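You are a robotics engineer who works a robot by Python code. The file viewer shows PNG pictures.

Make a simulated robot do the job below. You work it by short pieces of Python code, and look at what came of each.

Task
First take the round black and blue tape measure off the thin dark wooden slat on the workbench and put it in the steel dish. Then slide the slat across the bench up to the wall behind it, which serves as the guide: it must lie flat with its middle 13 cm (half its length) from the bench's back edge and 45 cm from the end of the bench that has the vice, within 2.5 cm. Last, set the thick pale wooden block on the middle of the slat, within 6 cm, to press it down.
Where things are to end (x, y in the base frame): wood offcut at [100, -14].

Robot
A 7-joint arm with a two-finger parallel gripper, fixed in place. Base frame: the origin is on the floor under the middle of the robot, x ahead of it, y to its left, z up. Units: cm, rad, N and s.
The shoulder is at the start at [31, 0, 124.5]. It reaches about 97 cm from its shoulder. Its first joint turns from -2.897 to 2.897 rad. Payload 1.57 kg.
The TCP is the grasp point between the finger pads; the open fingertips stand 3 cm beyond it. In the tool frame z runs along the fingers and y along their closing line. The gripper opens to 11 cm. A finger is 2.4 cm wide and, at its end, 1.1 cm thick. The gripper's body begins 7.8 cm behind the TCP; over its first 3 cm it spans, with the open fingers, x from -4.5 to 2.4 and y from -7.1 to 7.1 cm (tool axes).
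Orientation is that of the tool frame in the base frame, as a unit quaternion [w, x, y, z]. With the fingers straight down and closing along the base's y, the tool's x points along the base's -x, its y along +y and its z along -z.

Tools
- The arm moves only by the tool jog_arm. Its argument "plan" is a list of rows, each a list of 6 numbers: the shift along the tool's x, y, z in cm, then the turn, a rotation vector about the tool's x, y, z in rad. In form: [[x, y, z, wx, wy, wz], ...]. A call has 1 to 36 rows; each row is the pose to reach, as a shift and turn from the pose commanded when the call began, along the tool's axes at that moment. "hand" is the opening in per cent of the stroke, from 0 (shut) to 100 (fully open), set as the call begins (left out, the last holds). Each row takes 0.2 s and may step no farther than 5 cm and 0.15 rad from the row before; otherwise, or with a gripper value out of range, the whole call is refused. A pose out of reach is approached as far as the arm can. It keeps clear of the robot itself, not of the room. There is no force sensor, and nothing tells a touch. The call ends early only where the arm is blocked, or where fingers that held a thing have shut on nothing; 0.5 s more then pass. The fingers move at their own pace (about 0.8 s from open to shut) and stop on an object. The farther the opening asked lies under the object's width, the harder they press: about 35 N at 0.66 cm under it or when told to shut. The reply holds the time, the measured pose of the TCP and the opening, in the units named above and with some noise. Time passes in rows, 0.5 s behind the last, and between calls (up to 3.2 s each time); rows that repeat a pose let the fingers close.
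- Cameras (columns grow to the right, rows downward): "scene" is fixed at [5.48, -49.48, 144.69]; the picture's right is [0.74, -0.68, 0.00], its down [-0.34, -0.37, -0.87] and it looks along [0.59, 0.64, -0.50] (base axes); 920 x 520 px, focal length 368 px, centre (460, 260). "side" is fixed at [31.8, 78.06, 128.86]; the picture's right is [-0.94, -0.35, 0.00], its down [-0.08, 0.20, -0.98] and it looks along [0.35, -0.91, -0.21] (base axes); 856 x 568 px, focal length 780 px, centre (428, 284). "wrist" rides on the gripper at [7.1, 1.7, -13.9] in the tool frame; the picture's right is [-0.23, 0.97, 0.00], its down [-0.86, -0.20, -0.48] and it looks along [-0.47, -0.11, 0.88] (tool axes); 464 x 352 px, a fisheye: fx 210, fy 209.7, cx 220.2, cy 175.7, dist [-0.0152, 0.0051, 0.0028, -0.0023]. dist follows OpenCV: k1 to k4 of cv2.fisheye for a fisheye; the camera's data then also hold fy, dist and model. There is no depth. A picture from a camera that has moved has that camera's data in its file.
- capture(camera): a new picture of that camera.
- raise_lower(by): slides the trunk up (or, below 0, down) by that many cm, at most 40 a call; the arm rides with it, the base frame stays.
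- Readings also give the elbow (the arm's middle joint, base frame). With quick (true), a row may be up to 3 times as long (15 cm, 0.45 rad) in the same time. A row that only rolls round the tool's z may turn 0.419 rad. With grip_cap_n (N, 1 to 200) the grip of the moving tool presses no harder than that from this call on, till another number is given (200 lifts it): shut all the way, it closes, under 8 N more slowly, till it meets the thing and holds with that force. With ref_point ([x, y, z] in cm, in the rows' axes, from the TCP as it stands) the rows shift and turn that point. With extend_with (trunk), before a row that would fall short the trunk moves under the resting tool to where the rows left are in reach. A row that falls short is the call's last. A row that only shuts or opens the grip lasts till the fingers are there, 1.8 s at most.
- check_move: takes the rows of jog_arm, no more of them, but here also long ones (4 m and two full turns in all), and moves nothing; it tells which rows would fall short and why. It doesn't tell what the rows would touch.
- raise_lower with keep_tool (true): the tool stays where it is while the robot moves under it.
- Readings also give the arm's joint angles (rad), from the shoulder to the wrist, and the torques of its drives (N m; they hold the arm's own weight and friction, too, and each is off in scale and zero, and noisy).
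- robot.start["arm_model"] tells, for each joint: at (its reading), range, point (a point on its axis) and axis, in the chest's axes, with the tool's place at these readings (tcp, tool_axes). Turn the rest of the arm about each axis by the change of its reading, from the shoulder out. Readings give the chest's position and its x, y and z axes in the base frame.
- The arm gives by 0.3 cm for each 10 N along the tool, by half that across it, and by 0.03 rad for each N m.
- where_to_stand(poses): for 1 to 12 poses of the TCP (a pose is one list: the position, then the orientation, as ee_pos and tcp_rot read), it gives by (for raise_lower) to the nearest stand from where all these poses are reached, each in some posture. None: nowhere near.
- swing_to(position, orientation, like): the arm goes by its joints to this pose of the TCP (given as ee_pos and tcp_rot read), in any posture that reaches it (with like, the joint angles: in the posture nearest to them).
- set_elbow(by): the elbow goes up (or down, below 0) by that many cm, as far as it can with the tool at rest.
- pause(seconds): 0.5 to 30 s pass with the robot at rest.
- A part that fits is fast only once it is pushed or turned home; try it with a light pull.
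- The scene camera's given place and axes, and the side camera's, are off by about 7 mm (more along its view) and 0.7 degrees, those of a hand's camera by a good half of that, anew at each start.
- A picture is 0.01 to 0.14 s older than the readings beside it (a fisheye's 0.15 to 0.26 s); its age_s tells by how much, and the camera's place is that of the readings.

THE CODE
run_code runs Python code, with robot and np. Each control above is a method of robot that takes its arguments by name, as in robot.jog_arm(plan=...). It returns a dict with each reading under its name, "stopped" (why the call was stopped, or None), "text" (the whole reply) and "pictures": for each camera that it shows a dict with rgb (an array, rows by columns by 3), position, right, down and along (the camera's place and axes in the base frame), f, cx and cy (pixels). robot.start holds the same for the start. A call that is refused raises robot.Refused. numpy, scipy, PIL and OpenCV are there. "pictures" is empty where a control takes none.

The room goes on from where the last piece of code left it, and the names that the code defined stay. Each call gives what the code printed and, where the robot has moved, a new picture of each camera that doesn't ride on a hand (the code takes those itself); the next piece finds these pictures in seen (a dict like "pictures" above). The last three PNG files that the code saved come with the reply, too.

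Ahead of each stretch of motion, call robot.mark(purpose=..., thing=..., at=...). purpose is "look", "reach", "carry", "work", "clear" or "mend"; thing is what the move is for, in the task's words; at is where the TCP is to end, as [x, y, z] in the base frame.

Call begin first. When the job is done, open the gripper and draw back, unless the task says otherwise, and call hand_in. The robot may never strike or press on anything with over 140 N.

Request:
begin()

```text
The code runs in /workdir/runs/start0.
clock: 0.0
ee_pos: [47.79, -50.48, 114.4]
tcp_rot: [0.0, 0.0, 1.0, 0.0]
finger_gap: 10.96
joint angles: [0.461, 1.878, 1.51, 1.63, 1.26, 1.611, 1.033]
joint torques: [-1.39, 21.08, -10.29, -1.73, -0.22, -0.09, 0.17]
elbow: [61.82, -19.9, 136.31]
trunk travel left (down, up): [-42.0, 19.0]
chest position: [30.99, -0.09, 124.45]
chest axes: [[1.0, 0.0, -0.0005], [0.0, 1.0, 0.0007], [0.0005, -0.0007, 1.0]]
at 0 s; pictures: scene, side
```

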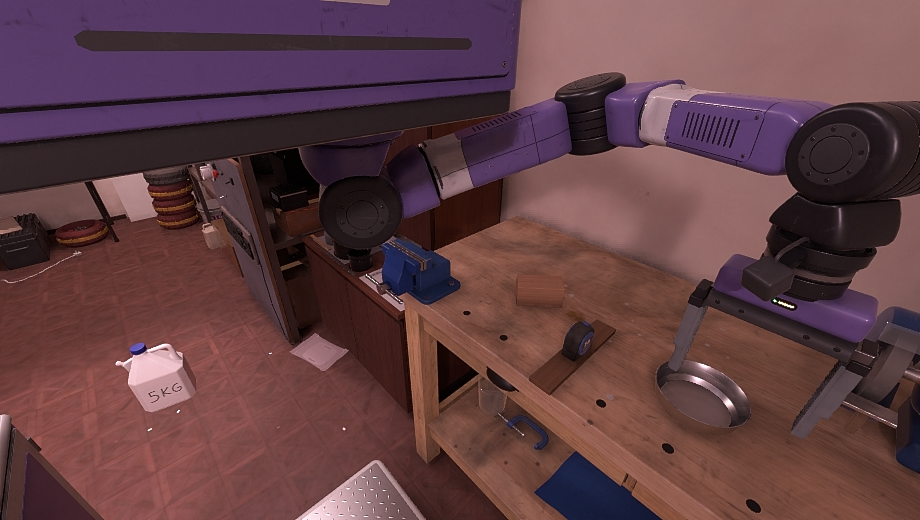

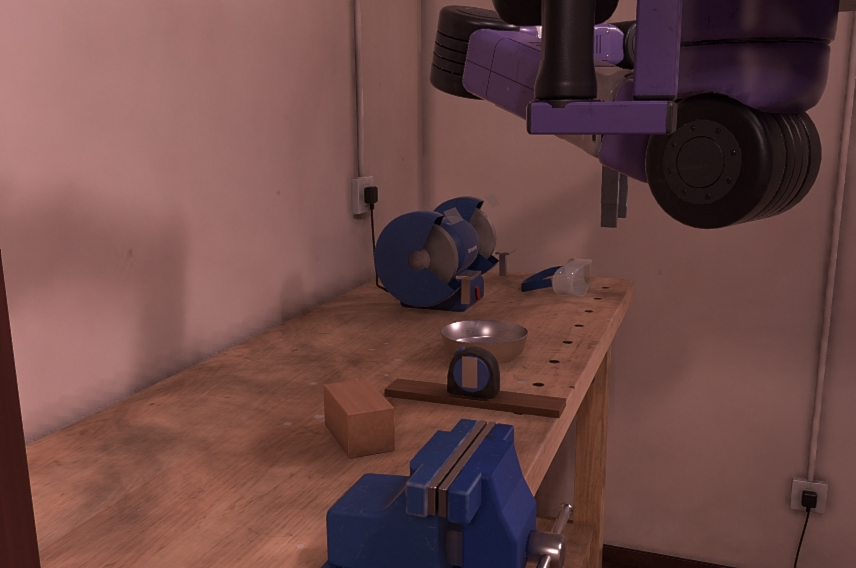

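```python
import numpy as np, cv2
from PIL import Image
s=robot.start
for k,v in s.items():
    if k!='pictures': print(k,v)
for k,p in s['pictures'].items():
    print(k,{a:b for a,b in p.items() if a!='rgb'})
def crop(p,box,sc,name):
    im=Image.fromarray(p['rgb']).crop(box); im=im.resize((im.width*sc,im.height*sc),Image.BICUBIC); im.save(name)
w=robot.capture(camera='wrist')
print(w.keys())
W0=w['pictures']['wrist'];print({a:b for a,b in W0.items() if a!='rgb'})
crop(s['pictures']['scene'],(380,200,780,460),4,'a.png')
crop(s['pictures']['side'],(290,260,650,500),4,'b.png')
crop(W0,(0,0,464,352),3,'c.png')
```

```text
stopped None
text clock: 0.0
ee_pos: [47.79, -50.48, 114.4]
tcp_rot: [0.0, 0.0, 1.0, 0.0]
finger_gap: 10.96
joint angles: [0.461, 1.878, 1.51, 1.63, 1.26, 1.611, 1.033]
joint torques: [-1.39, 21.08, -10.29, -1.73, -0.22, -0.09, 0.17]
elbow: [61.82, -19.9, 136.31]
trunk travel left (down, up): [-42.0, 19.0]
chest position: [30.99, -0.09, 124.45]
chest axes: [[1.0, 0.0, -0.0005], [0.0, 1.0, 0.0007], [0.0005, -0.0007, 1.0]]
clock 0.0
ee_pos [47.79, -50.48, 114.4]
tcp_rot [0.0, 0.0, 1.0, 0.0]
finger_gap 10.96
joint angles [0.461, 1.878, 1.51, 1.63, 1.26, 1.611, 1.033]
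joint torques [-1.39, 21.08, -10.29, -1.73, -0.22, -0.09, 0.17]
elbow [61.82, -19.9, 136.31]
trunk travel left (down, up) [-42.0, 19.0]
chest position [30.99, -0.09, 124.45]
chest axes [[1.0, 0.0, -0.0005], [0.0, 1.0, 0.0007], [0.0005, -0.0007, 1.0]]
arm_model {'at': [0.46164, 1.8785, 1.50988, 1.63049, 1.25978, 1.61042, 1.03411], 'range': [[-2.86234, 2.86234], [-1.46608, 2.16421], [-2.56563, 2.56563], [0.03491, 2.56563], [-2.86234, 2.86234], [-2.00713, 2.00713], [-3.00197, 3.00197]], 'point': [[-0.07, 0.09, 10.09], [-0.07, 0.08, 0.09], [9.7, -4.77, 3.57], [30.74, -19.47, 11.9], [28.33, -30.58, 13.5], [16.57, -50.34, 14.43], [16.58, -50.34, 7.43]], 'axis': [[0.0005, -0.0007, -1.0], [-0.4453, -0.8954, 0.0004], [0.8532, -0.4242, 0.3035], [0.244, -0.1898, -0.951], [-0.5111, -0.8586, 0.0402], [0.8593, -0.5115, 0.0007], [0.0003, -0.0008, -1.0]], 'slides': [False, False, False, False, False, False, False], 'tcp': [16.58, -50.36, -9.87], 'tool_axes': [[-1.0, 0.0002, -0.0003], [0.0002, 1.0, -0.0008], [0.0003, -0.0008, -1.0]]}
scene {'position': array([  5.48, -49.48, 144.69]), 'right': array([ 0.7364, -0.6765,  0.    ]), 'down': array([-0.3374, -0.3672, -0.8668]), 'along': array([ 0.5864,  0.6383, -0.4987]), 'f': 368.0, 'cx': 460.0, 'cy': 260.0, 'age_s': 0.095}
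wrist {'position': array([ 40.6 , -48.82, 128.28]), 'right': array([2.276e-01, 9.738e-01, 6.000e-04]), 'down': array([ 0.8551, -0.2002,  0.478 ]), 'along': array([ 0.4657, -0.1083, -0.8783]), 'f': 210.0, 'cx': 220.2, 'cy': 175.7, 'fy': 209.7, 'dist': array([-0.0152,  0.0051,  0.0028, -0.0023]), 'model': 'fisheye', 'age_s': 0.182}
side {'position': array([ 31.8 ,  78.06, 128.86]), 'right': array([-0.935 , -0.3547,  0.    ]), 'down': array([-0.0759,  0.2   , -0.9768]), 'along': array([ 0.3464, -0.9133, -0.2139]), 'f': 780.3, 'cx': 428.0, 'cy': 284.0, 'age_s': 0.095}
dict_keys(['stopped', 'text', 'taken', 'pictures'])
{'position': array([ 40.6 , -48.82, 128.28]), 'right': array([2.276e-01, 9.738e-01, 6.000e-04]), 'down': array([ 0.8551, -0.2002,  0.478 ]), 'along': array([ 0.4657, -0.1083, -0.8783]), 'f': 210.0, 'cx': 220.2, 'cy': 175.7, 'fy': 209.7, 'dist': array([-0.0152,  0.0051,  0.0028, -0.0023]), 'model': 'fisheye', 'age_s': 0.182}
at 0 s; pictures: a.png, b.png, c.png
```

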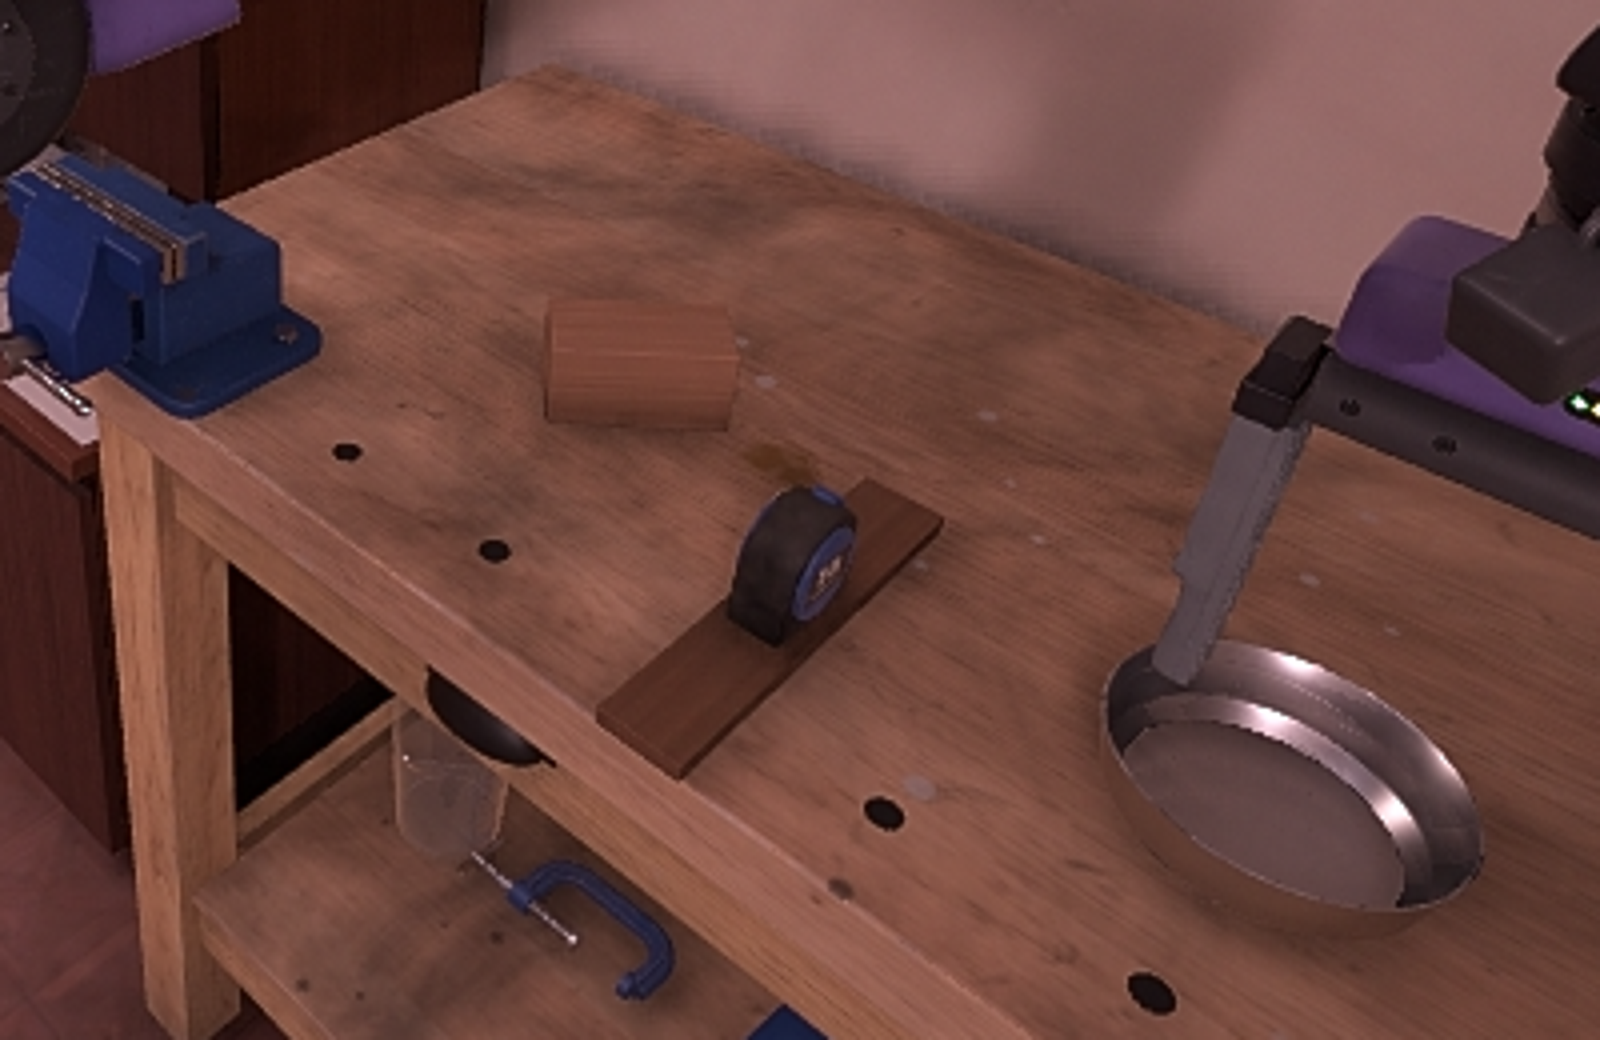

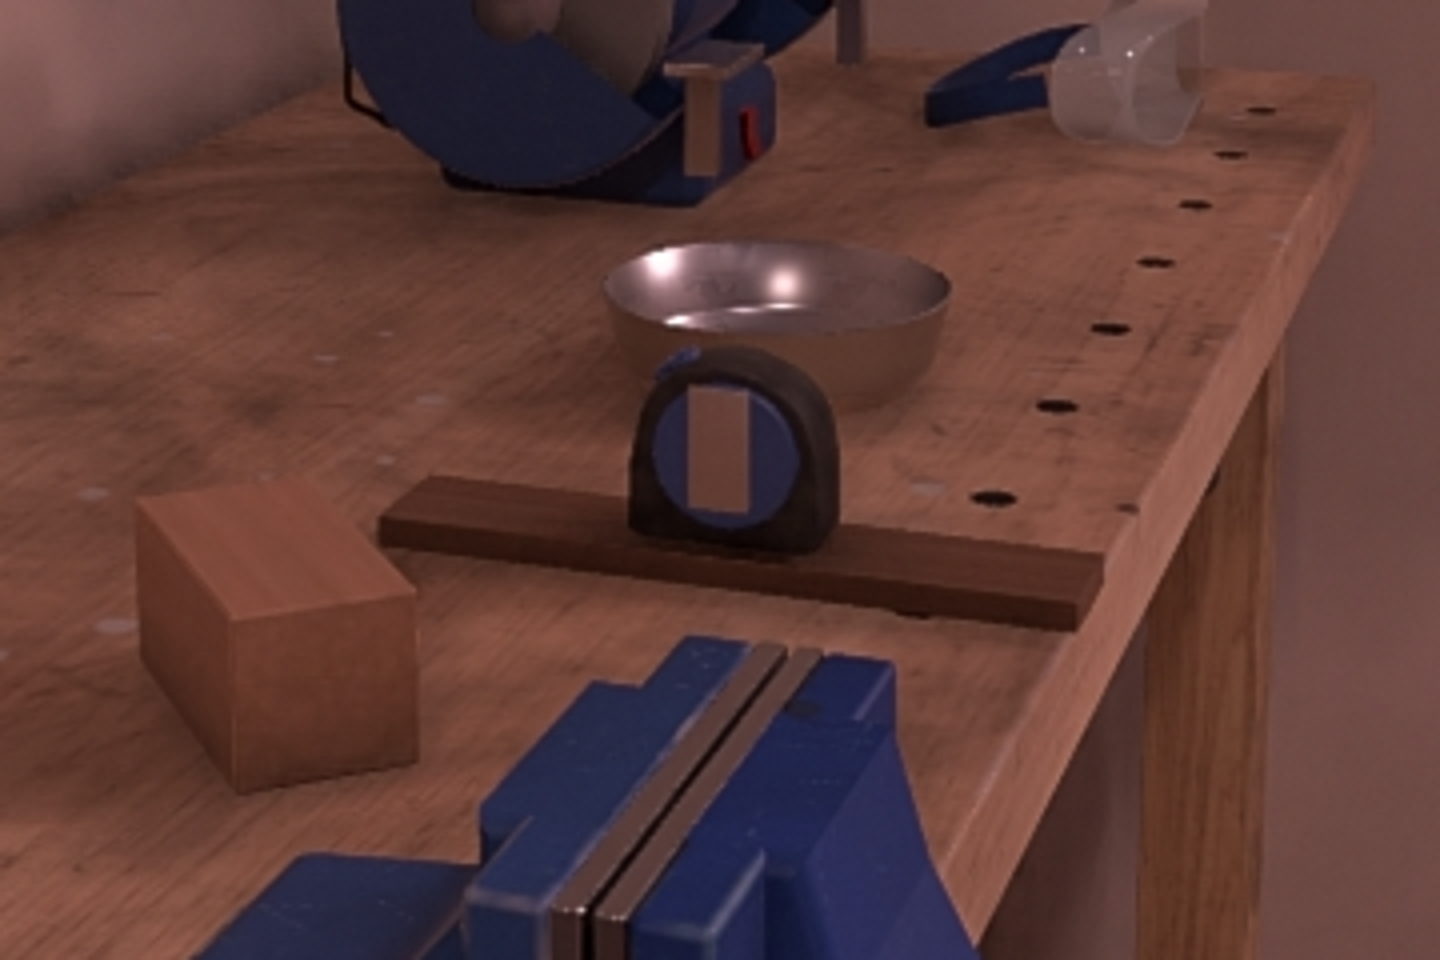

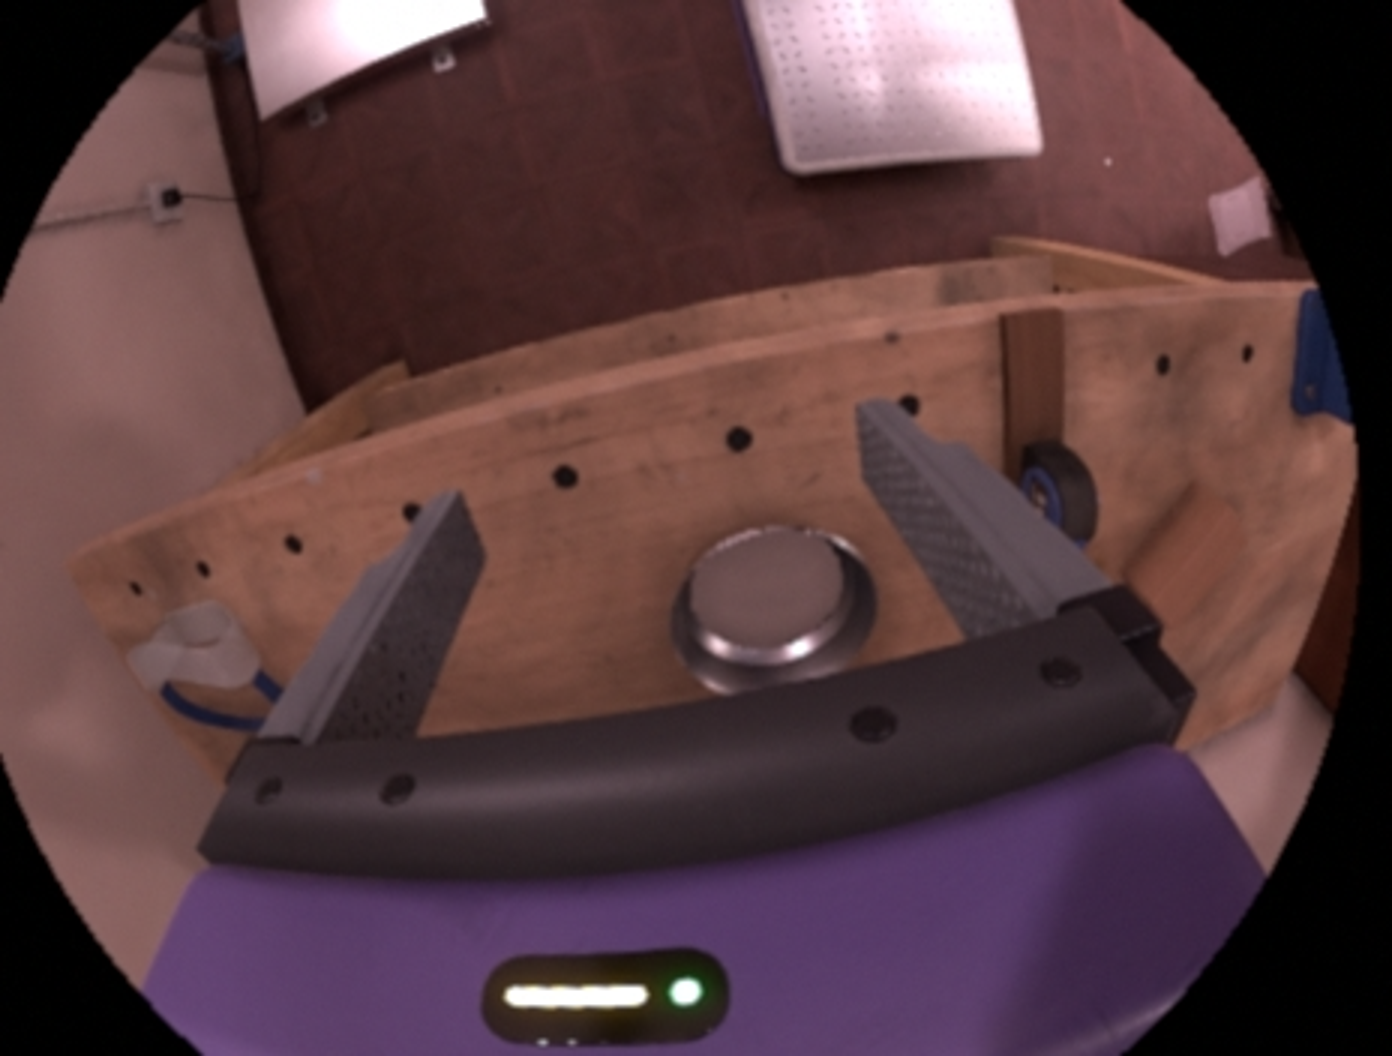

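```python
from scipy.spatial.transform import Rotation as Rot
from scipy.optimize import least_squares
SC=s['pictures']['scene']; SI=s['pictures']['side']
def camray(p,u,v):
    if p.get('model')=='fisheye':
        a=(u-p['cx'])/p['f']; b=(v-p['cy'])/p['fy']; td=np.hypot(a,b); k=p['dist']; t=td
        for i in range(20):
            t=td/(1+k[0]*t**2+k[1]*t**4+k[2]*t**6+k[3]*t**8)
        d=np.array([a/td*np.sin(t),b/td*np.sin(t),np.cos(t)])
    else:
        d=np.array([(u-p['cx'])/p['f'],(v-p['cy'])/p['f'],1.])
    return d/np.linalg.norm(d)
def Rm(p): return np.stack([p['right'],p['down'],p['along']],1)
def ray(p,u,v):
    d=Rm(p)@camray(p,u,v); return np.array(p['position'],float),d/np.linalg.norm(d)
def proj(p,X):
    c=Rm(p).T@(np.array(X,float)-p['position'])
    if p.get('model')=='fisheye':
        r=np.hypot(c[0],c[1]); t=np.arctan2(r,c[2]); k=p['dist']; td=t*(1+k[0]*t**2+k[1]*t**4+k[2]*t**6+k[3]*t**8)
        return np.array([p['cx']+p['f']*td*c[0]/r,p['cy']+p['fy']*td*c[1]/r])
    return np.array([p['cx']+p['f']*c[0]/c[2],p['cy']+p['f']*c[1]/c[2]])
def onz(p,u,v,z):
    o,d=ray(p,u,v); return o+d*(z-o[2])/d[2]
def tri(obs):
    A=np.zeros((3,3));b=np.zeros(3);rs=[ray(*o) for o in obs]
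    for o,d in rs:
        M=np.eye(3)-np.outer(d,d);A+=M;b+=M@o
    X=np.linalg.solve(A,b)
    return X,[round(float(np.linalg.norm(np.cross(X-o,d))),2) for o,d in rs]
a=lambda x,y:(SC,380+x/4,200+y/4)
b=lambda x,y:(SI,290+x/4,260+y/4)
c=lambda x,y:(W0,x/3,y/3)
np.set_printoptions(precision=2,suppress=True)
F={'h1':[a(347,452),c(1247,353)],'h2':[a(495,550),c(1163,364)],
'h4':[a(884,813),b(993,498),c(908,405)],'h5':[a(1152,993),b(1057,406),c(739,439)],
'h6':[(SC,754,506),b(1110,328),c(565,477)],'h7':[b(1156,262),c(412,513)],'h8':[b(1196,204),c(293,544)],'h9':[b(1230,154),c(203,569)],'h10':[b(1261,110),c(136,588)],
'slat_far_L':[a(868,477),b(380,516)],'slat_far_R':[a(943,516),b(431,476)],
'slat_near_L':[a(597,708),b(1077,602),c(1058,310)],'slat_near_R':[a(680,767),b(1104,553),c(1003,316)],
'blk_t1':[a(551,298),b(232,620)],'blk_t2':[a(549,346),b(415,592)],'blk_t3':[a(740,352),b(297,478)],'blk_t4':[a(729,305),b(135,497)],'blk_b2':[a(547,421),b(417,760)],
'spot':[a(840,888),b(1128,508),c(892,337)],'spot2':[a(918,788),b(926,489)],'spot3':[a(765,381),b(114,626)],'spot4':[a(988,415),b(92,494)]}
for k,o in F.items(): print(k,*tri(o))
```

```text
h1 [57.16  4.24 86.32] [0.07, 0.07]
h2 [57.21 -8.26 86.2 ] [0.03, 0.03]
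h4 [ 56.14 -34.04  87.94] [0.81, 0.32, 0.66]
h5 [ 56.18 -46.2   87.96] [1.01, 0.29, 0.85]
h6 [ 56.18 -58.32  88.07] [1.2, 0.29, 1.07]
h7 [ 56.66 -72.07  87.74] [0.09, 0.09]
h8 [ 56.73 -84.6   87.69] [0.12, 0.12]
h9 [ 56.87 -97.38  87.55] [0.17, 0.17]
h10 [  56.93 -110.1    87.44] [0.21, 0.21]
slat_far_L [ 75.93 -20.95  89.23] [0.24, 0.24]
slat_far_R [ 75.9  -25.66  89.23] [0.25, 0.25]
slat_near_L [ 50.44 -21.65  89.04] [0.75, 0.36, 0.62]
slat_near_R [ 50.44 -26.53  89.08] [0.75, 0.36, 0.6]
blk_t1 [71.45  0.05 93.8 ] [0.13, 0.13]
blk_t2 [67.03 -3.51 93.93] [0.21, 0.21]
blk_t3 [ 74.99 -11.88  93.9 ] [0.1, 0.1]
blk_t4 [79.17 -8.31 93.87] [0.13, 0.13]
blk_b2 [67.14 -3.84 88.32] [0.23, 0.23]
spot [ 51.07 -34.74  87.94] [0.79, 0.33, 0.64]
spot2 [ 58.49 -33.79  88.06] [0.45, 0.45]
spot3 [ 81.35 -10.61  88.11] [0.2, 0.2]
spot4 [ 88.71 -22.33  88.04] [0.19, 0.19]
at 0 s; pictures: none, as the robot has not moved
```

```python
def avg(cam,n=6):
    ps=[robot.capture(camera=cam)['pictures'][cam] for i in range(n)]
    p=dict(ps[-1]); p['rgb']=np.clip(np.mean([q['rgb'].astype(float) for q in ps],0)+.5,0,255).astype(np.uint8)
    for k in ['position','right','down','along']: p[k]=np.mean([q[k] for q in ps],0)
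    return p
SC=avg('scene');SI=avg('side');W0=avg('wrist')
def crop(p,box,sc,name,g=0.7):
    arr=(255*(p['rgb']/255.)**g).astype(np.uint8)
    im=Image.fromarray(arr).crop(box); im=im.resize((im.width*sc,im.height*sc),Image.BICUBIC); im.save(name)
crop(SC,(640,260,920,470),5,'a.png')
crop(SC,(500,260,640,410),8,'b.png')
crop(SI,(310,310,590,470),6,'c.png')
```

```text
at 0 s; pictures: a.png, b.png, c.png
```

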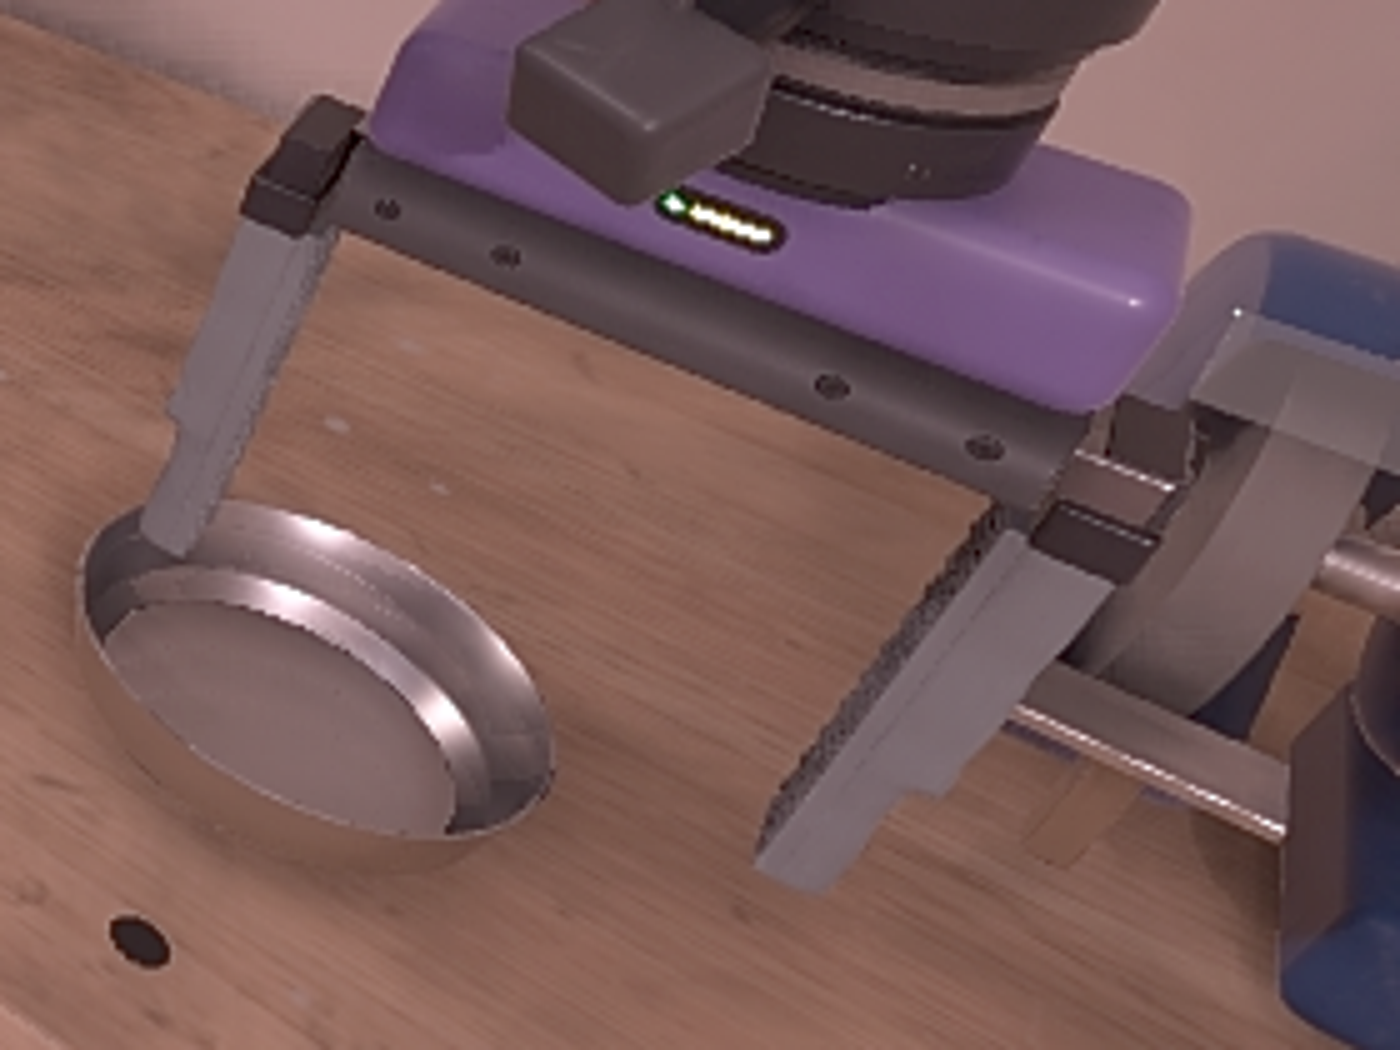

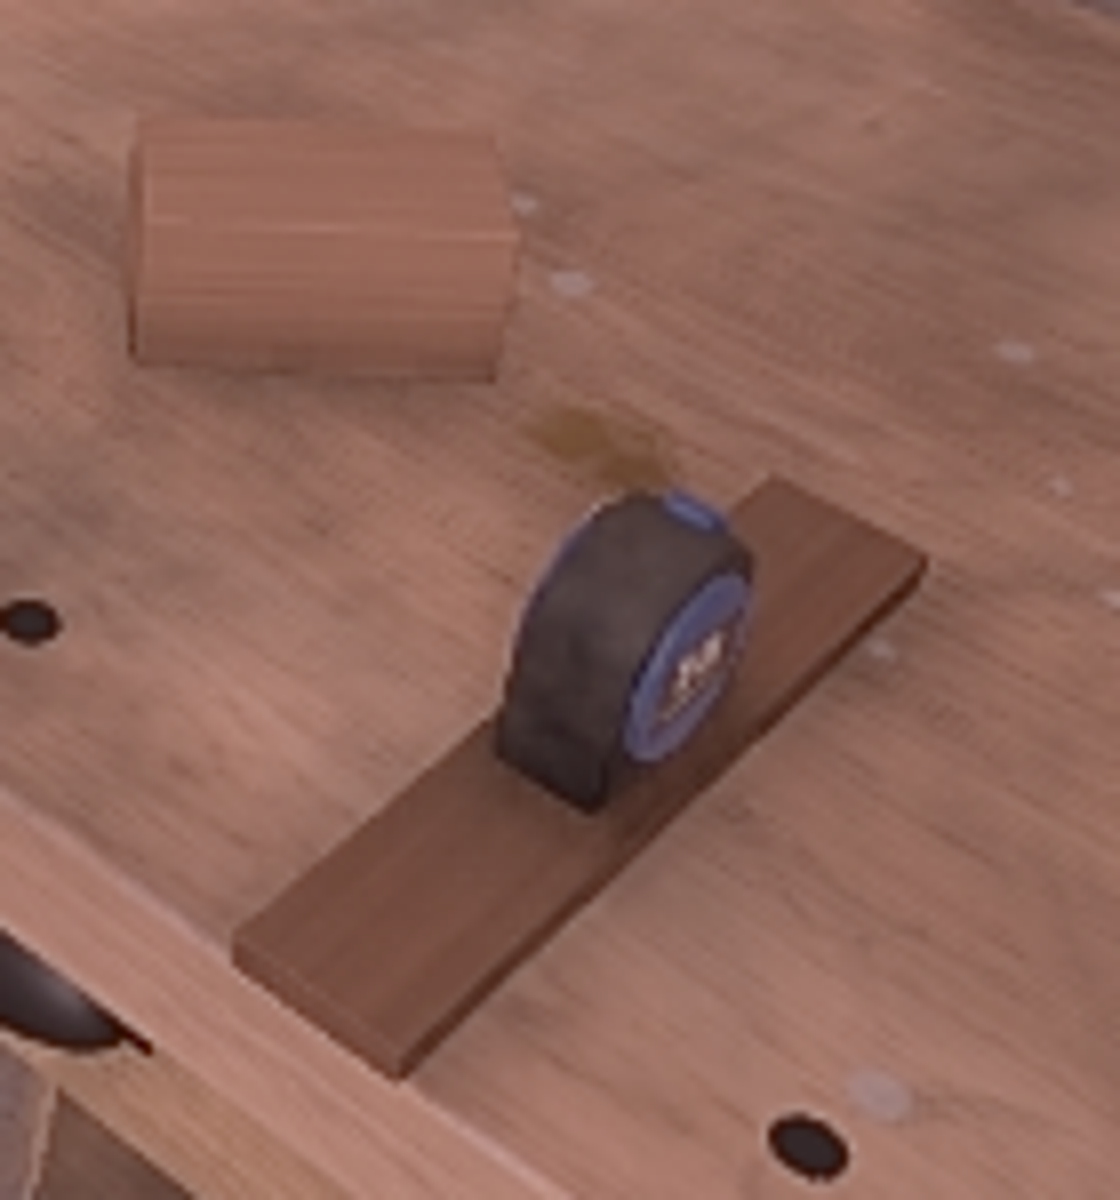

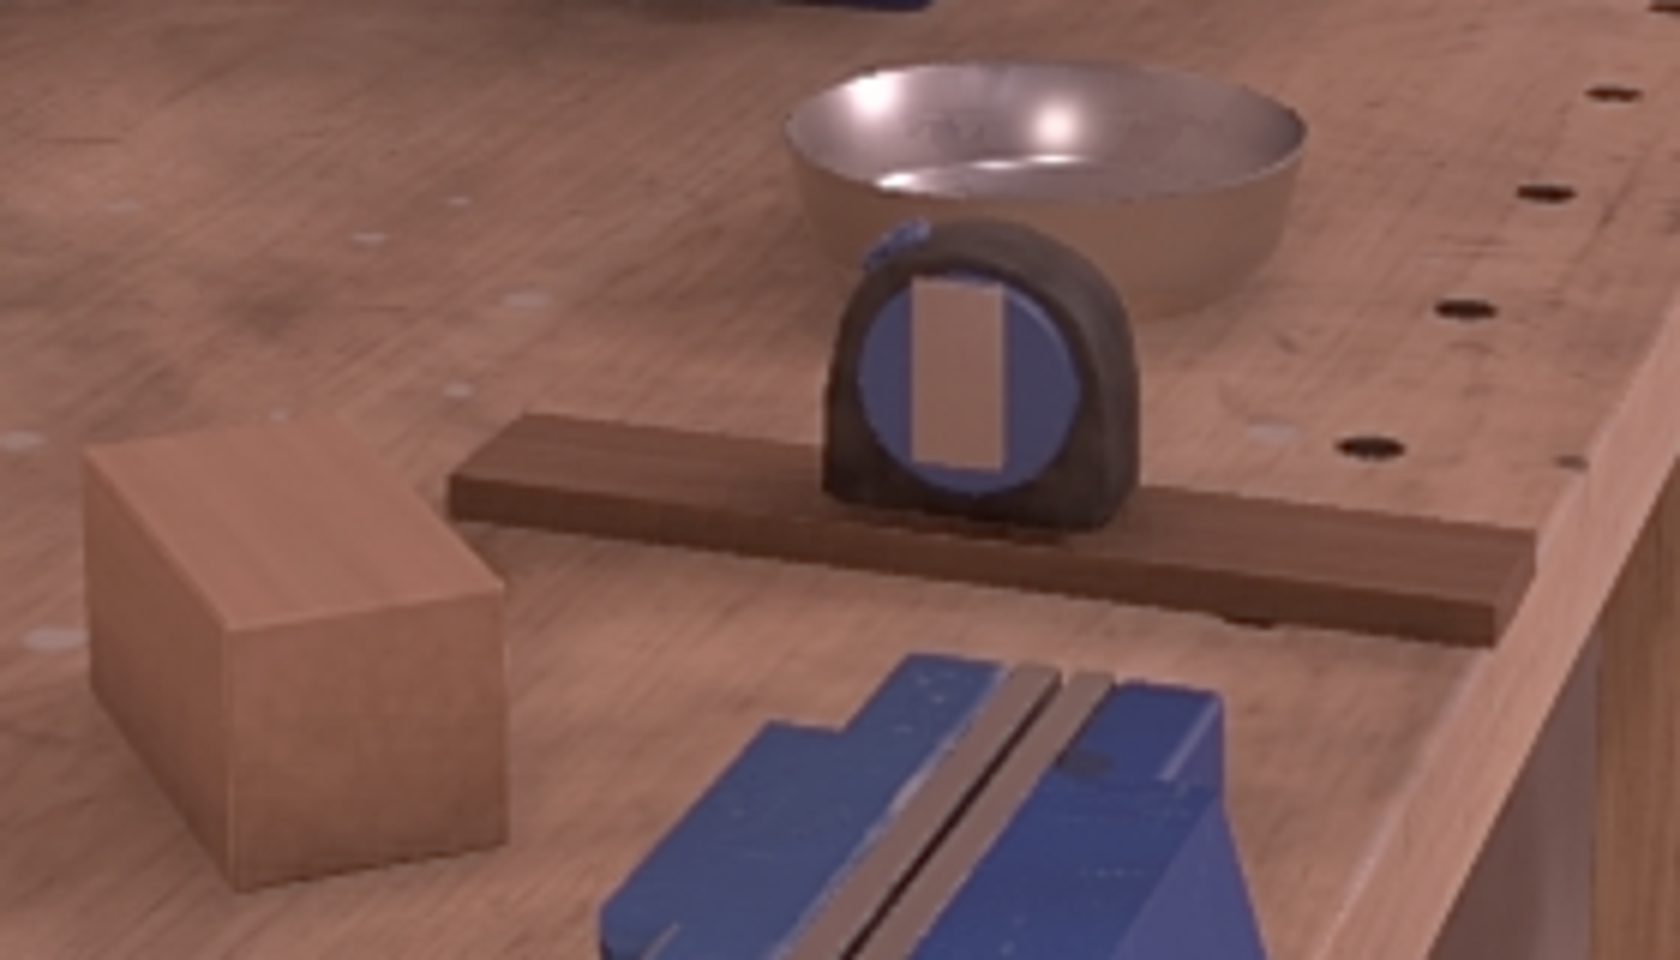

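```python
crop(SI,(570,160,660,240),12,'a.png')
crop(SC,(380,200,600,330),7,'b.png')
crop(W0,(100,90,464,260),4,'c.png')
for X in [(46.59,-45.0,111.4),(46.59,-55.96,111.4),(48.99,-45.0,111.4),(48.99,-55.96,111.4),(46.59,-43.9,111.4),(48.99,-43.9,111.4)]:
    print(X,(proj(SC,X)-[640,260])*5,(proj(SI,X)-[570,160])*12,(proj(W0,X)-[100,90])*4)
```

```text
(46.59, -45.0, 111.4) [250.53 563.39] [598.95 817.7 ] [717.89 169.6 ]
(46.59, -55.96, 111.4) [843.64 873.64] [700.65 712.45] [233.35 275.85]
(48.99, -45.0, 111.4) [286.83 512.63] [411.15 808.3 ] [729.83 269.38]
(48.99, -55.96, 111.4) [864.65 802.03] [526.44 704.42] [268.12 365.29]
(46.59, -43.9, 111.4) [201.35 537.67] [587.81 829.23] [765.69 160.77]
(48.99, -43.9, 111.4) [238.61 488.48] [398.53 819.67] [775.21 260.22]
at 0 s; pictures: a.png, b.png, c.png
```

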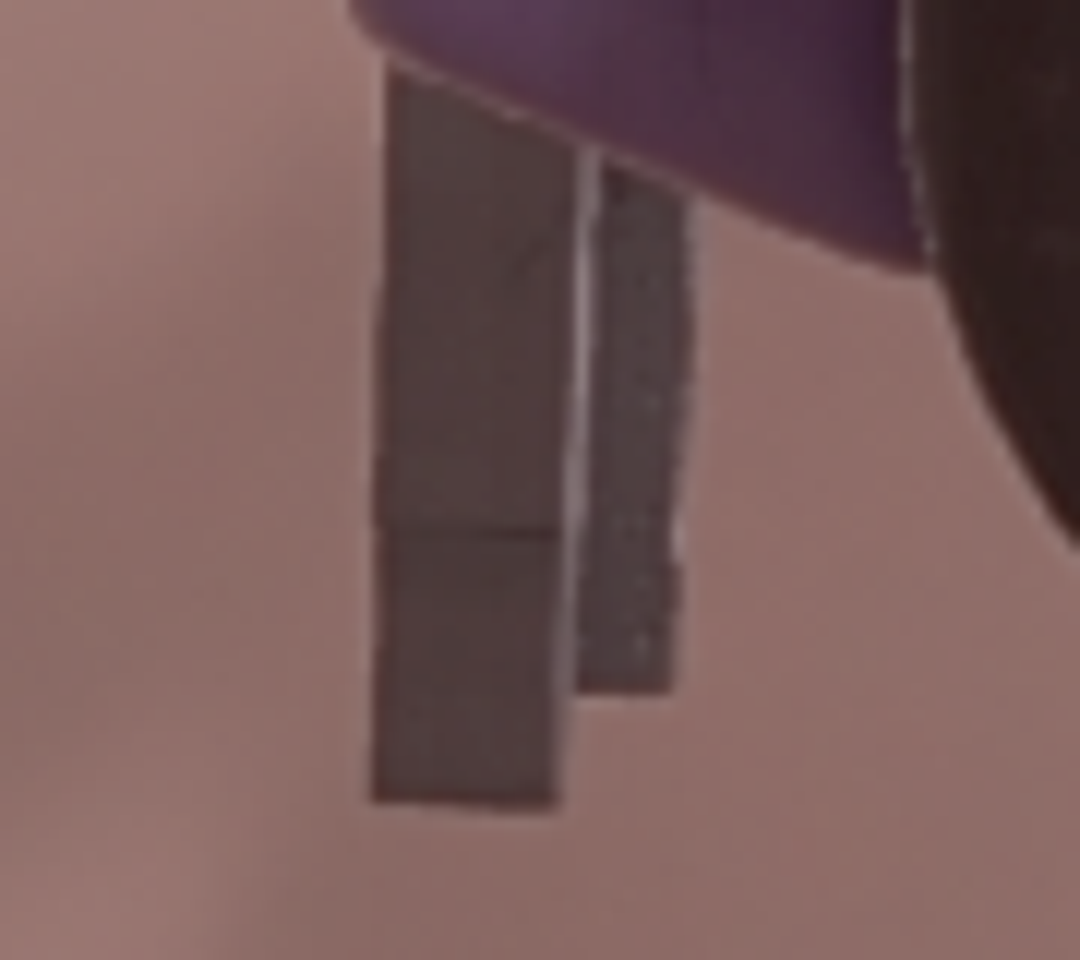

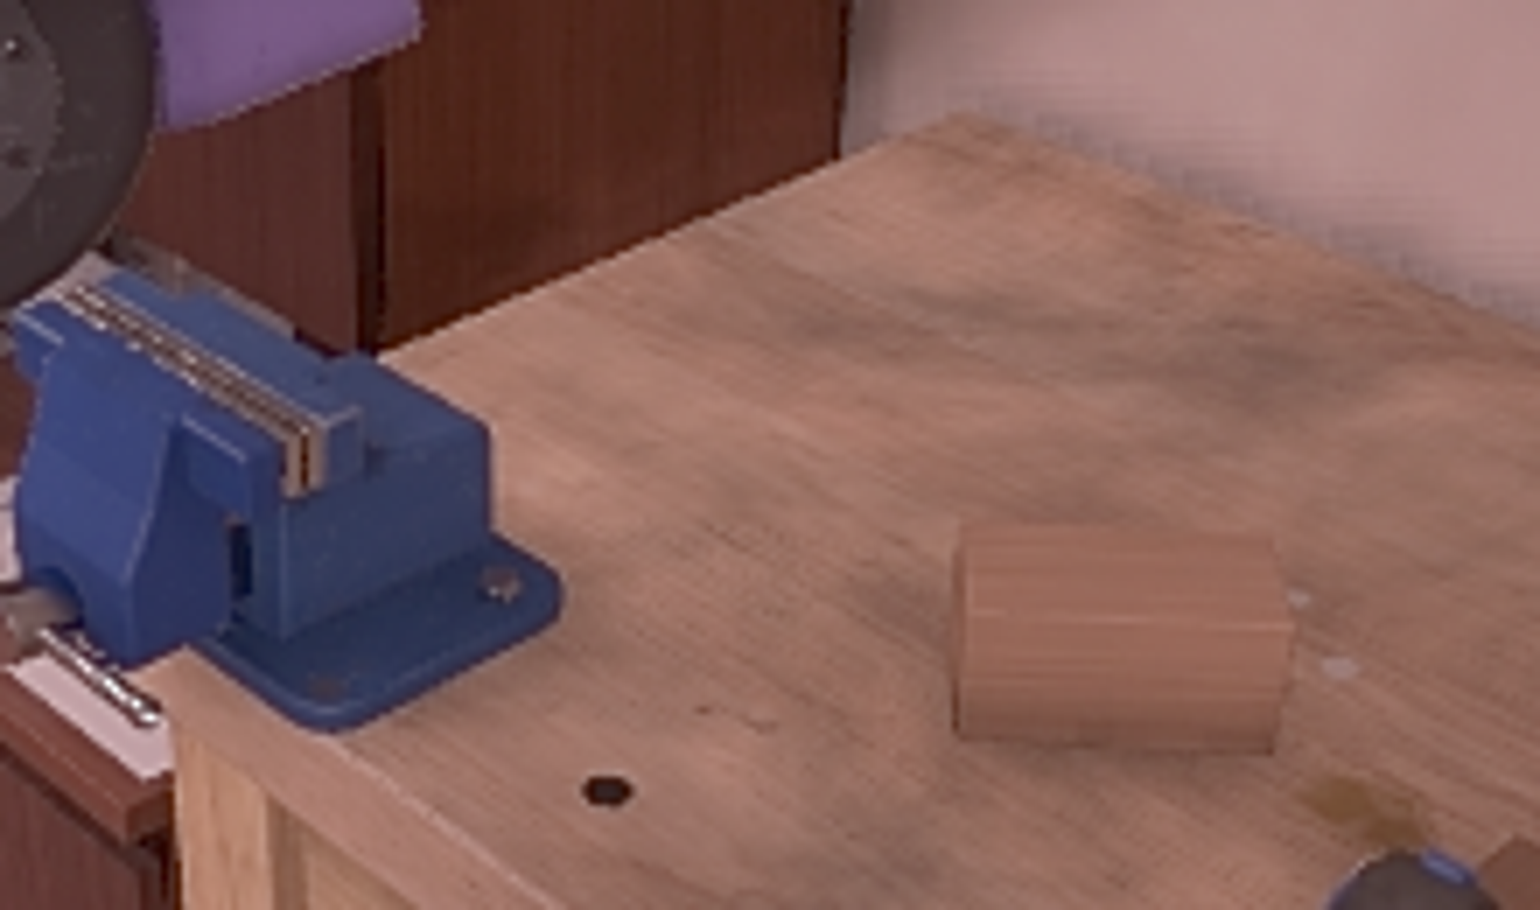

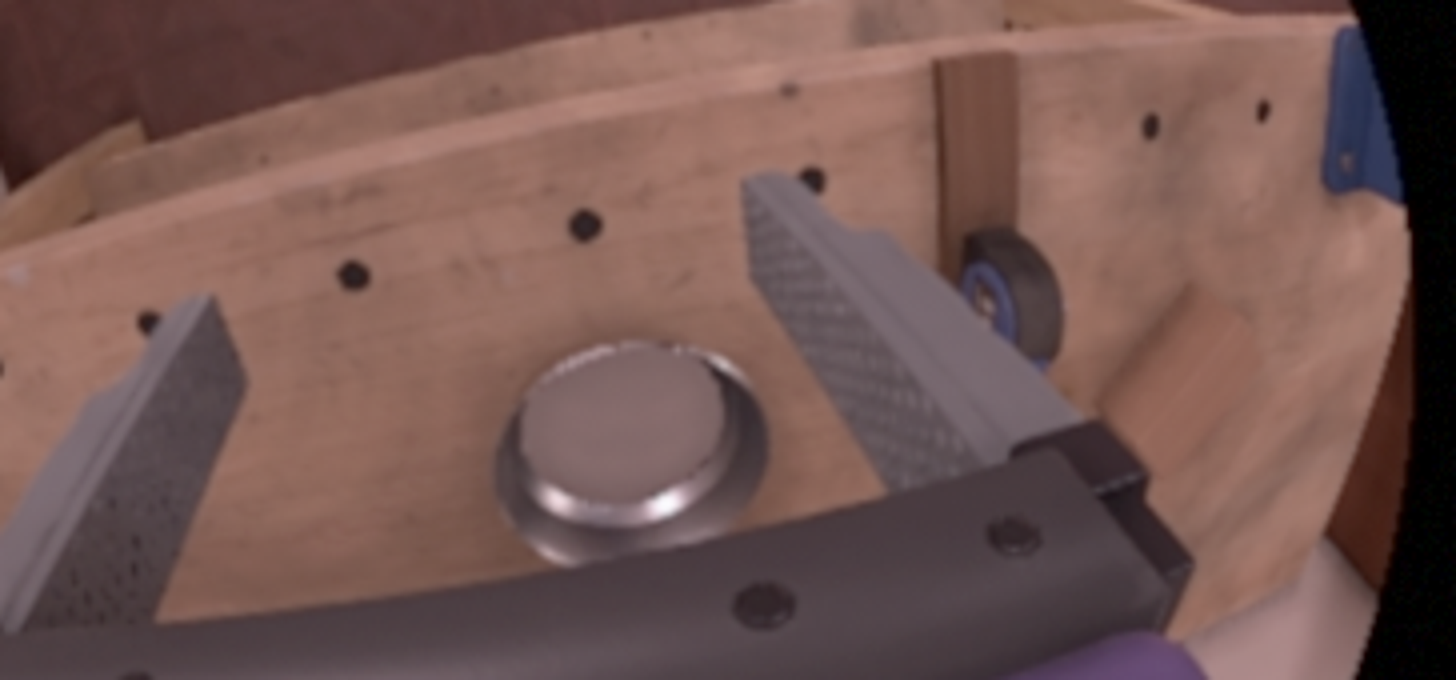

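```python
def Rq(q): return Rot.from_quat([q[1],q[2],q[3],q[0]]).as_matrix()
PICS={'sc0':('scene',SC),'si0':('side',SI),'w0':('wrist',W0)}
def mk(n,x0,y0,sc): return lambda x,y:(n,x0+x/sc,y0+y/sc)
a=mk('sc0',380,200,4); b=mk('si0',290,260,4); c=mk('w0',0,0,3)
a5=mk('sc0',640,260,5); a8=mk('sc0',500,260,8); b6=mk('si0',310,310,6); b12=mk('si0',570,160,12); a7=mk('sc0',380,200,7); c4=mk('w0',100,90,4)
# world features: name -> (level, obs)
F={'h1':('b',[a7(608,790),c4(1263,111)]),'h2':('b',[a8(30,621),c4(1151,126)]),
'h4':('b',[a8(808,1146),b6(1371,447),c4(811,181)]),'h5':('b',[a5(140,941),b6(1466,309),c4(586,226)]),
'h6':('b',[('sc0',754,506),b6(1546,193),c4(354,275)]),'h7':('b',[b6(1614,94),c4(150,323)]),'h8':('b',[b(1196,204),c(293,544)]),'h9':('b',[b(1230,154),c(203,569)]),'h10':('b',[b(1261,110),c(136,588)]),
'sFL':('s',[a8(775,474),b6(450,476)]),'sFR':('s',[a8(928,556),b6(524,414)]),
'sNL':('s',[a8(233,937),b6(1496,606),c4(1014,54)]),'sNR':('s',[a8(399,1056),b6(1537,531),c4(941,62)]),
'k1':('k',[a8(141,117),b6(229,632)]),'k2':('k',[a8(141,214),b6(503,588),c4(1196,285)]),'k3':('k',[a8(521,230),b6(326,418)]),'k4':('k',[a8(495,130),b6(84,447)]),'kb2':('b',[a8(136,363),b6(508,843)]),
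'spot':('b',[a(840,888),b6(1573,462),c4(789,90)]),'spot2':('b',[a8(878,1096),b6(1273,433)]),'spot3':('b',[a8(570,283),b6(54,638)]),'spot4':('b',[a8(1015,351),b6(19,441)]),
'spot5':('b',[a8(1061,486),b6(279,415)]),'spot6':('b',[a5(337,424),b6(369,238)]),'spot7':('b',[a5(439,489),b6(459,201)]),'spot8':('b',[a(1038,540),b6(457,390)]),
'spot9':('b',[b(1278,239),c(314,477)])}
# tool features: (function of g giving the tool point, reading, obs)
r0=s
TF=[(lambda g,gap:(g[0],gap/2+g[1],g[2]),r0,[a5(183,560),c4(742,181)]),
(lambda g,gap:(g[0],-gap/2-g[1],g[2]),r0,[a5(755,870),c4(213,294),b12(672,697)]),
(lambda g,gap:(-g[0],gap/2+g[1],g[2]),r0,[c4(750,277)]),
(lambda g,gap:(-g[0],-gap/2-g[1],g[2]),r0,[c4(247,380)]),
(lambda g,gap:(g[0],gap/2+g[1]+1.1,g[2]),r0,[b12(556,813)]),
(lambda g,gap:(-g[0],gap/2+g[1]+1.1,g[2]),r0,[b12(371,803)]),
(lambda g,gap:(g[3],g[5],g[4]),r0,[a5(388,209),c4(1014,535)]),
(lambda g,gap:(g[3],g[6],g[4]),r0,[a5(506,257),c4(764,606)]),
(lambda g,gap:(g[3],-g[6],g[4]),r0,[a5(832,386),c(398,790)]),
(lambda g,gap:(g[3],-g[5],g[4]),r0,[a5(985,447),c(268,791)])]
CI={'scene':0,'side':1,'wrist':2}
def corr(p,e):
    q=dict(p);R=Rm(p);q['position']=p['position']+R@e[:3];R2=R@Rot.from_rotvec(e[3:6]).as_matrix()
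    q['right'],q['down'],q['along']=R2.T;return q
g0=np.array([1.2,0,3,1.5,-8.5,5,3.]);gs=np.array([.1,.15,.2,3,3,3,3])
def BA(verbose=True):
    names=list(F);X0=[tri([(PICS[n][1],u,v) for n,u,v in F[k][1]])[0] for k in names]
    x0=np.r_[np.zeros(18),g0,88,89.1,93.8,np.ravel(X0)]
    def res(x,pr=False):
        E=x[:18].reshape(3,6);g=x[18:25];L=dict(zip('bsk',x[25:28]));X=x[28:].reshape(-1,3)
        P={n:corr(p,E[CI[c]]) for n,(c,p) in PICS.items()};r=[]
        for i in range(3):
            k=.6 if i==2 else 1
            r+=list(E[i]/(k*np.array([.5,.5,1.1,.008,.008,.008])))
        r+=list((g-g0)/gs)
        for k,Xi in zip(names,X):
            if F[k][0] in L: r.append((Xi[2]-L[F[k][0]])/.04)
            rr=[proj(P[n],Xi)-[u,v] for n,u,v in F[k][1]]
            if pr: print(k,Xi,np.ravel(rr))
            r+=list(np.ravel(rr)/.5)
        for fn,rd,obs in TF:
            Xi=np.array(rd['ee_pos'])+Rq(rd['tcp_rot'])@np.array(fn(g,rd['finger_gap']))
            rr=[proj(P[n],Xi)-[u,v] for n,u,v in obs]
            if pr: print('tool',np.ravel(rr))
            r+=list(np.ravel(rr)/.9)
        return np.array(r)
    o=least_squares(res,x0,loss='soft_l1',f_scale=2,x_scale='jac')
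    res(o.x,verbose);x=o.x
    sd=np.sqrt(np.diag(np.linalg.inv(o.jac.T@o.jac)))
    E=x[:18].reshape(3,6);print('E',E[:,:3],np.degrees(E[:,3:]),'g',x[18:25],'levels',x[25:28],sd[25:31],'cost',o.cost)
    return E,dict(zip(names,x[28:].reshape(-1,3))),x[25:28]
E,PT,LV=BA()
```

```text
h1 [56.31  1.57 87.88] [-0.1  -0.3  -0.47 -0.09]
h2 [ 56.31 -10.58  87.88] [-0.21 -0.23 -0.5   0.02]
h4 [ 56.29 -34.77  87.88] [-0.05  0.07 -0.08  0.11 -0.08 -0.01]
h5 [ 56.34 -46.86  87.88] [-0.05  0.12 -0.24  0.1  -0.09 -0.15]
h6 [ 56.36 -58.96  87.88] [-0.13  0.28 -0.14  0.02  0.09  0.16]
h7 [ 56.35 -71.09  87.87] [ 0.19 -0.08  0.12  0.19]
h8 [ 56.39 -83.18  87.88] [ 0.01  0.16 -0.04  0.05]
h9 [ 56.44 -95.23  87.88] [ 0.02  0.13 -0.04  0.06]
h10 [  56.42 -107.16   87.88] [-0.02  0.19 -0.1   0.04]
sFL [ 76.58 -22.25  88.97] [-0.07  0.19 -0.07 -0.05]
sFR [ 76.61 -27.1   88.97] [ 0.03 -0.08  0.03  0.03]
sNL [ 50.6  -22.32  88.96] [ 0.37 -0.2  -0.02 -0.08  0.24 -0.45]
sNR [ 50.6  -27.21  88.98] [ 0.21 -0.24 -0.04  0.27 -0.16 -0.29]
k1 [72.   -1.04 93.56] [-0.35  0.03 -0.06 -0.42]
k2 [67.61 -4.84 93.57] [ 0.21  0.44  0.32  0.29 11.02  6.84]
k3 [ 75.59 -13.22  93.58] [-0.13  0.38 -0.12 -0.09]
k4 [79.78 -9.53 93.59] [ 0.05  0.52 -0.11  0.21]
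kb2 [67.76 -5.08 87.88] [-0.    0.28 -0.07  0.08]
spot [ 51.24 -35.46  87.87] [ 0.09 -0.01 -0.14 -0.06  0.05 -0.27]
spot2 [ 58.92 -35.15  87.86] [ 0.05 -0.24  0.15 -0.13]
spot3 [ 82.05 -11.95  87.88] [ 0.08 -0.14  0.05  0.08]
spot4 [ 89.45 -23.74  87.87] [-0.03 -0.04  0.01 -0.08]
spot5 [ 83.96 -27.85  87.87] [-0.06  0.   -0.   -0.12]
spot6 [ 88.31 -43.01  87.87] [-0.01 -0.    0.   -0.02]
spot7 [ 87.26 -47.33  87.87] [ 0.08 -0.2   0.1   0.11]
spot8 [ 80.3  -31.23  87.87] [ 0.06 -0.28  0.12 -0.03]
spot9 [ 51.45 -78.07  87.86] [-0.07 -0.67  0.13 -0.21]
tool [-0.63 -0.35 -0.53 -0.25]
tool [ 0.21  0.09  0.31 -0.05 -0.02 -0.36]
tool [-0.06  0.23]
tool [0.57 0.26]
tool [ 0.02 -0.03]
tool [0.67 0.18]
tool [ 0.01 -0.16 -0.15  0.02]
tool [ 0.1  -0.27 -0.01 -0.11]
tool [ 0.01  0.    0.03 -0.05]
tool [ 0.11  0.1  -0.08  0.06]
E [[ 0.47 -0.79 -0.81]
 [ 0.05  0.08  0.03]
 [-0.16 -0.35  0.96]] [[-0.66  0.43 -0.24]
 [ 0.06  0.09  0.48]
 [-0.02  0.5  -0.  ]] g [ 1.12  0.16  2.96  2.43 -8.92  4.58  2.51] levels [87.88 88.97 93.58] [0.26 0.25 0.24 0.19 0.42 0.26] cost 81.79859488780458
at 0 s; pictures: none, as the robot has not moved
```

```python
F['k2']=('k',F['k2'][1][:2])
E,PT,LV=BA(False)
def C(n): return corr(PICS[n][1],E[CI[PICS[n][0]]])
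def Z(o,z): return onz(C(o[0]),o[1],o[2],z)
def T(*obs): return tri([(C(n),u,v) for n,u,v in obs])
zb=LV[0]
print('back corner',Z(a7(958,113),zb),'end',Z(a7(380,352),zb),Z(a7(840,160),zb),'back',Z(a7(1530,340),zb),Z(a5(5,20),zb),Z(a5(275,128),zb), Z(('si0',30,443),zb),Z(b(0,240),zb),Z(b(330,82),zb))
print('front',Z(a7(345,740),zb),Z(a7(550,905),zb))
for k in ['k1','k2','k3','k4','sFL','sFR','sNL','sNR']: print(k,PT[k])
print('tape base',Z(a8(497,757),LV[1]),Z(a8(594,814),LV[1]),Z(b6(826,497),LV[1]),Z(b6(1100,530),LV[1]))
print('button',T(a8(693,511),b6(897,243)))
rim=[a5(78,580),a5(100,528),a5(230,499),a5(330,522),a5(440,585),a5(525,675),a5(554,760),a5(520,820),a5(430,839),a5(300,808),a5(180,738),a5(100,650),
 b6(785,130),b6(1307,130),b6(1040,60),b6(1040,198),b6(900,188),b6(1200,184),b6(900,68),b6(1200,76),c4(496,470),c4(769,440),c4(630,341),c4(540,550)]
def rr(x): return [np.linalg.norm(Z(o,x[2])[:2]-x[:2])-x[3] for o in rim]
o=least_squares(rr,[68,-47,92,7.5]);print('dish',o.x,o.fun);DISH=o.x
def Y(o,y):
    p,d=ray(C(o[0]),o[1],o[2]);return p+d*(y-p[1])/d[1]
print('clip',[Y(o,-22.8) for o in [b6(913,279),b6(1003,286),b6(1002,469),b6(912,461)]])
print('disc',[Y(o,-23) for o in [b6(858,380),b6(1082,388),b6(970,272),b6(970,495)]],Y(b6(980,220),-26))
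print('label',Y(a8(695,672),-26.5),Y(a8(695,672),-26.7))
```

```text
E [[ 0.4  -0.69 -0.74]
 [ 0.   -0.04 -0.02]
 [-0.13 -0.33  1.09]] [[-0.63  0.53 -0.3 ]
 [ 0.02  0.11  0.5 ]
 [ 0.06  0.41 -0.04]] g [ 1.12  0.14  2.97  2.34 -8.79  4.6   2.52] levels [87.88 88.97 93.61] [0.26 0.25 0.24 0.19 0.42 0.26] cost 15.477929844043807
back corner [111.85  31.24  87.88] end [70.63 31.53 87.88] [102.3   31.46  87.88] back [111.47  -3.6   87.88] [112.14 -17.39  87.88] [111.81 -32.78  87.88] [113.     8.4   87.88] [112.7  -56.34  87.88] [112.74 -96.97  87.88]
front [51.17  9.88 87.88] [50.62 -1.74 87.88]
k1 [72.05 -1.1  93.59]
k2 [67.68 -4.85 93.62]
k3 [ 75.63 -13.28  93.61]
k4 [79.83 -9.59 93.62]
sFL [ 76.62 -22.32  88.97]
sFR [ 76.66 -27.16  88.97]
sNL [ 50.62 -22.4   88.96]
sNR [ 50.61 -27.28  88.98]
tape base [ 60.57 -23.3   88.97] [ 60.7  -26.15  88.97] [ 67.36 -24.01  88.97] [ 60.45 -24.04  88.97]
button (array([ 65.76, -24.72,  95.36]), [0.03, 0.03])
dish [ 68.57 -46.74  92.17   7.45] [ 0.04  0.02 -0.02  0.14 -0.03 -0.15 -0.03  0.11  0.13  0.08  0.04  0.03
  0.04  0.02 -0.16 -0.2   0.14 -0.32  0.12 -0.17 -0.06 -0.07  0.26  0.06]
clip [array([ 64.74, -22.8 ,  95.16]), array([ 62.52, -22.8 ,  95.21]), array([ 62.52, -22.8 ,  90.68]), array([ 64.76, -22.8 ,  90.61])]
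disc [array([ 66.18, -23.  ,  92.42]), array([ 60.63, -23.  ,  92.85]), array([ 63.39, -23.  ,  95.41]), array([ 63.37, -23.  ,  89.86])] [ 64.08 -26.    95.75]
label [ 63.97 -26.5   92.07] [ 63.47 -26.7   92.52]
at 0 s; pictures: none, as the robot has not moved
```

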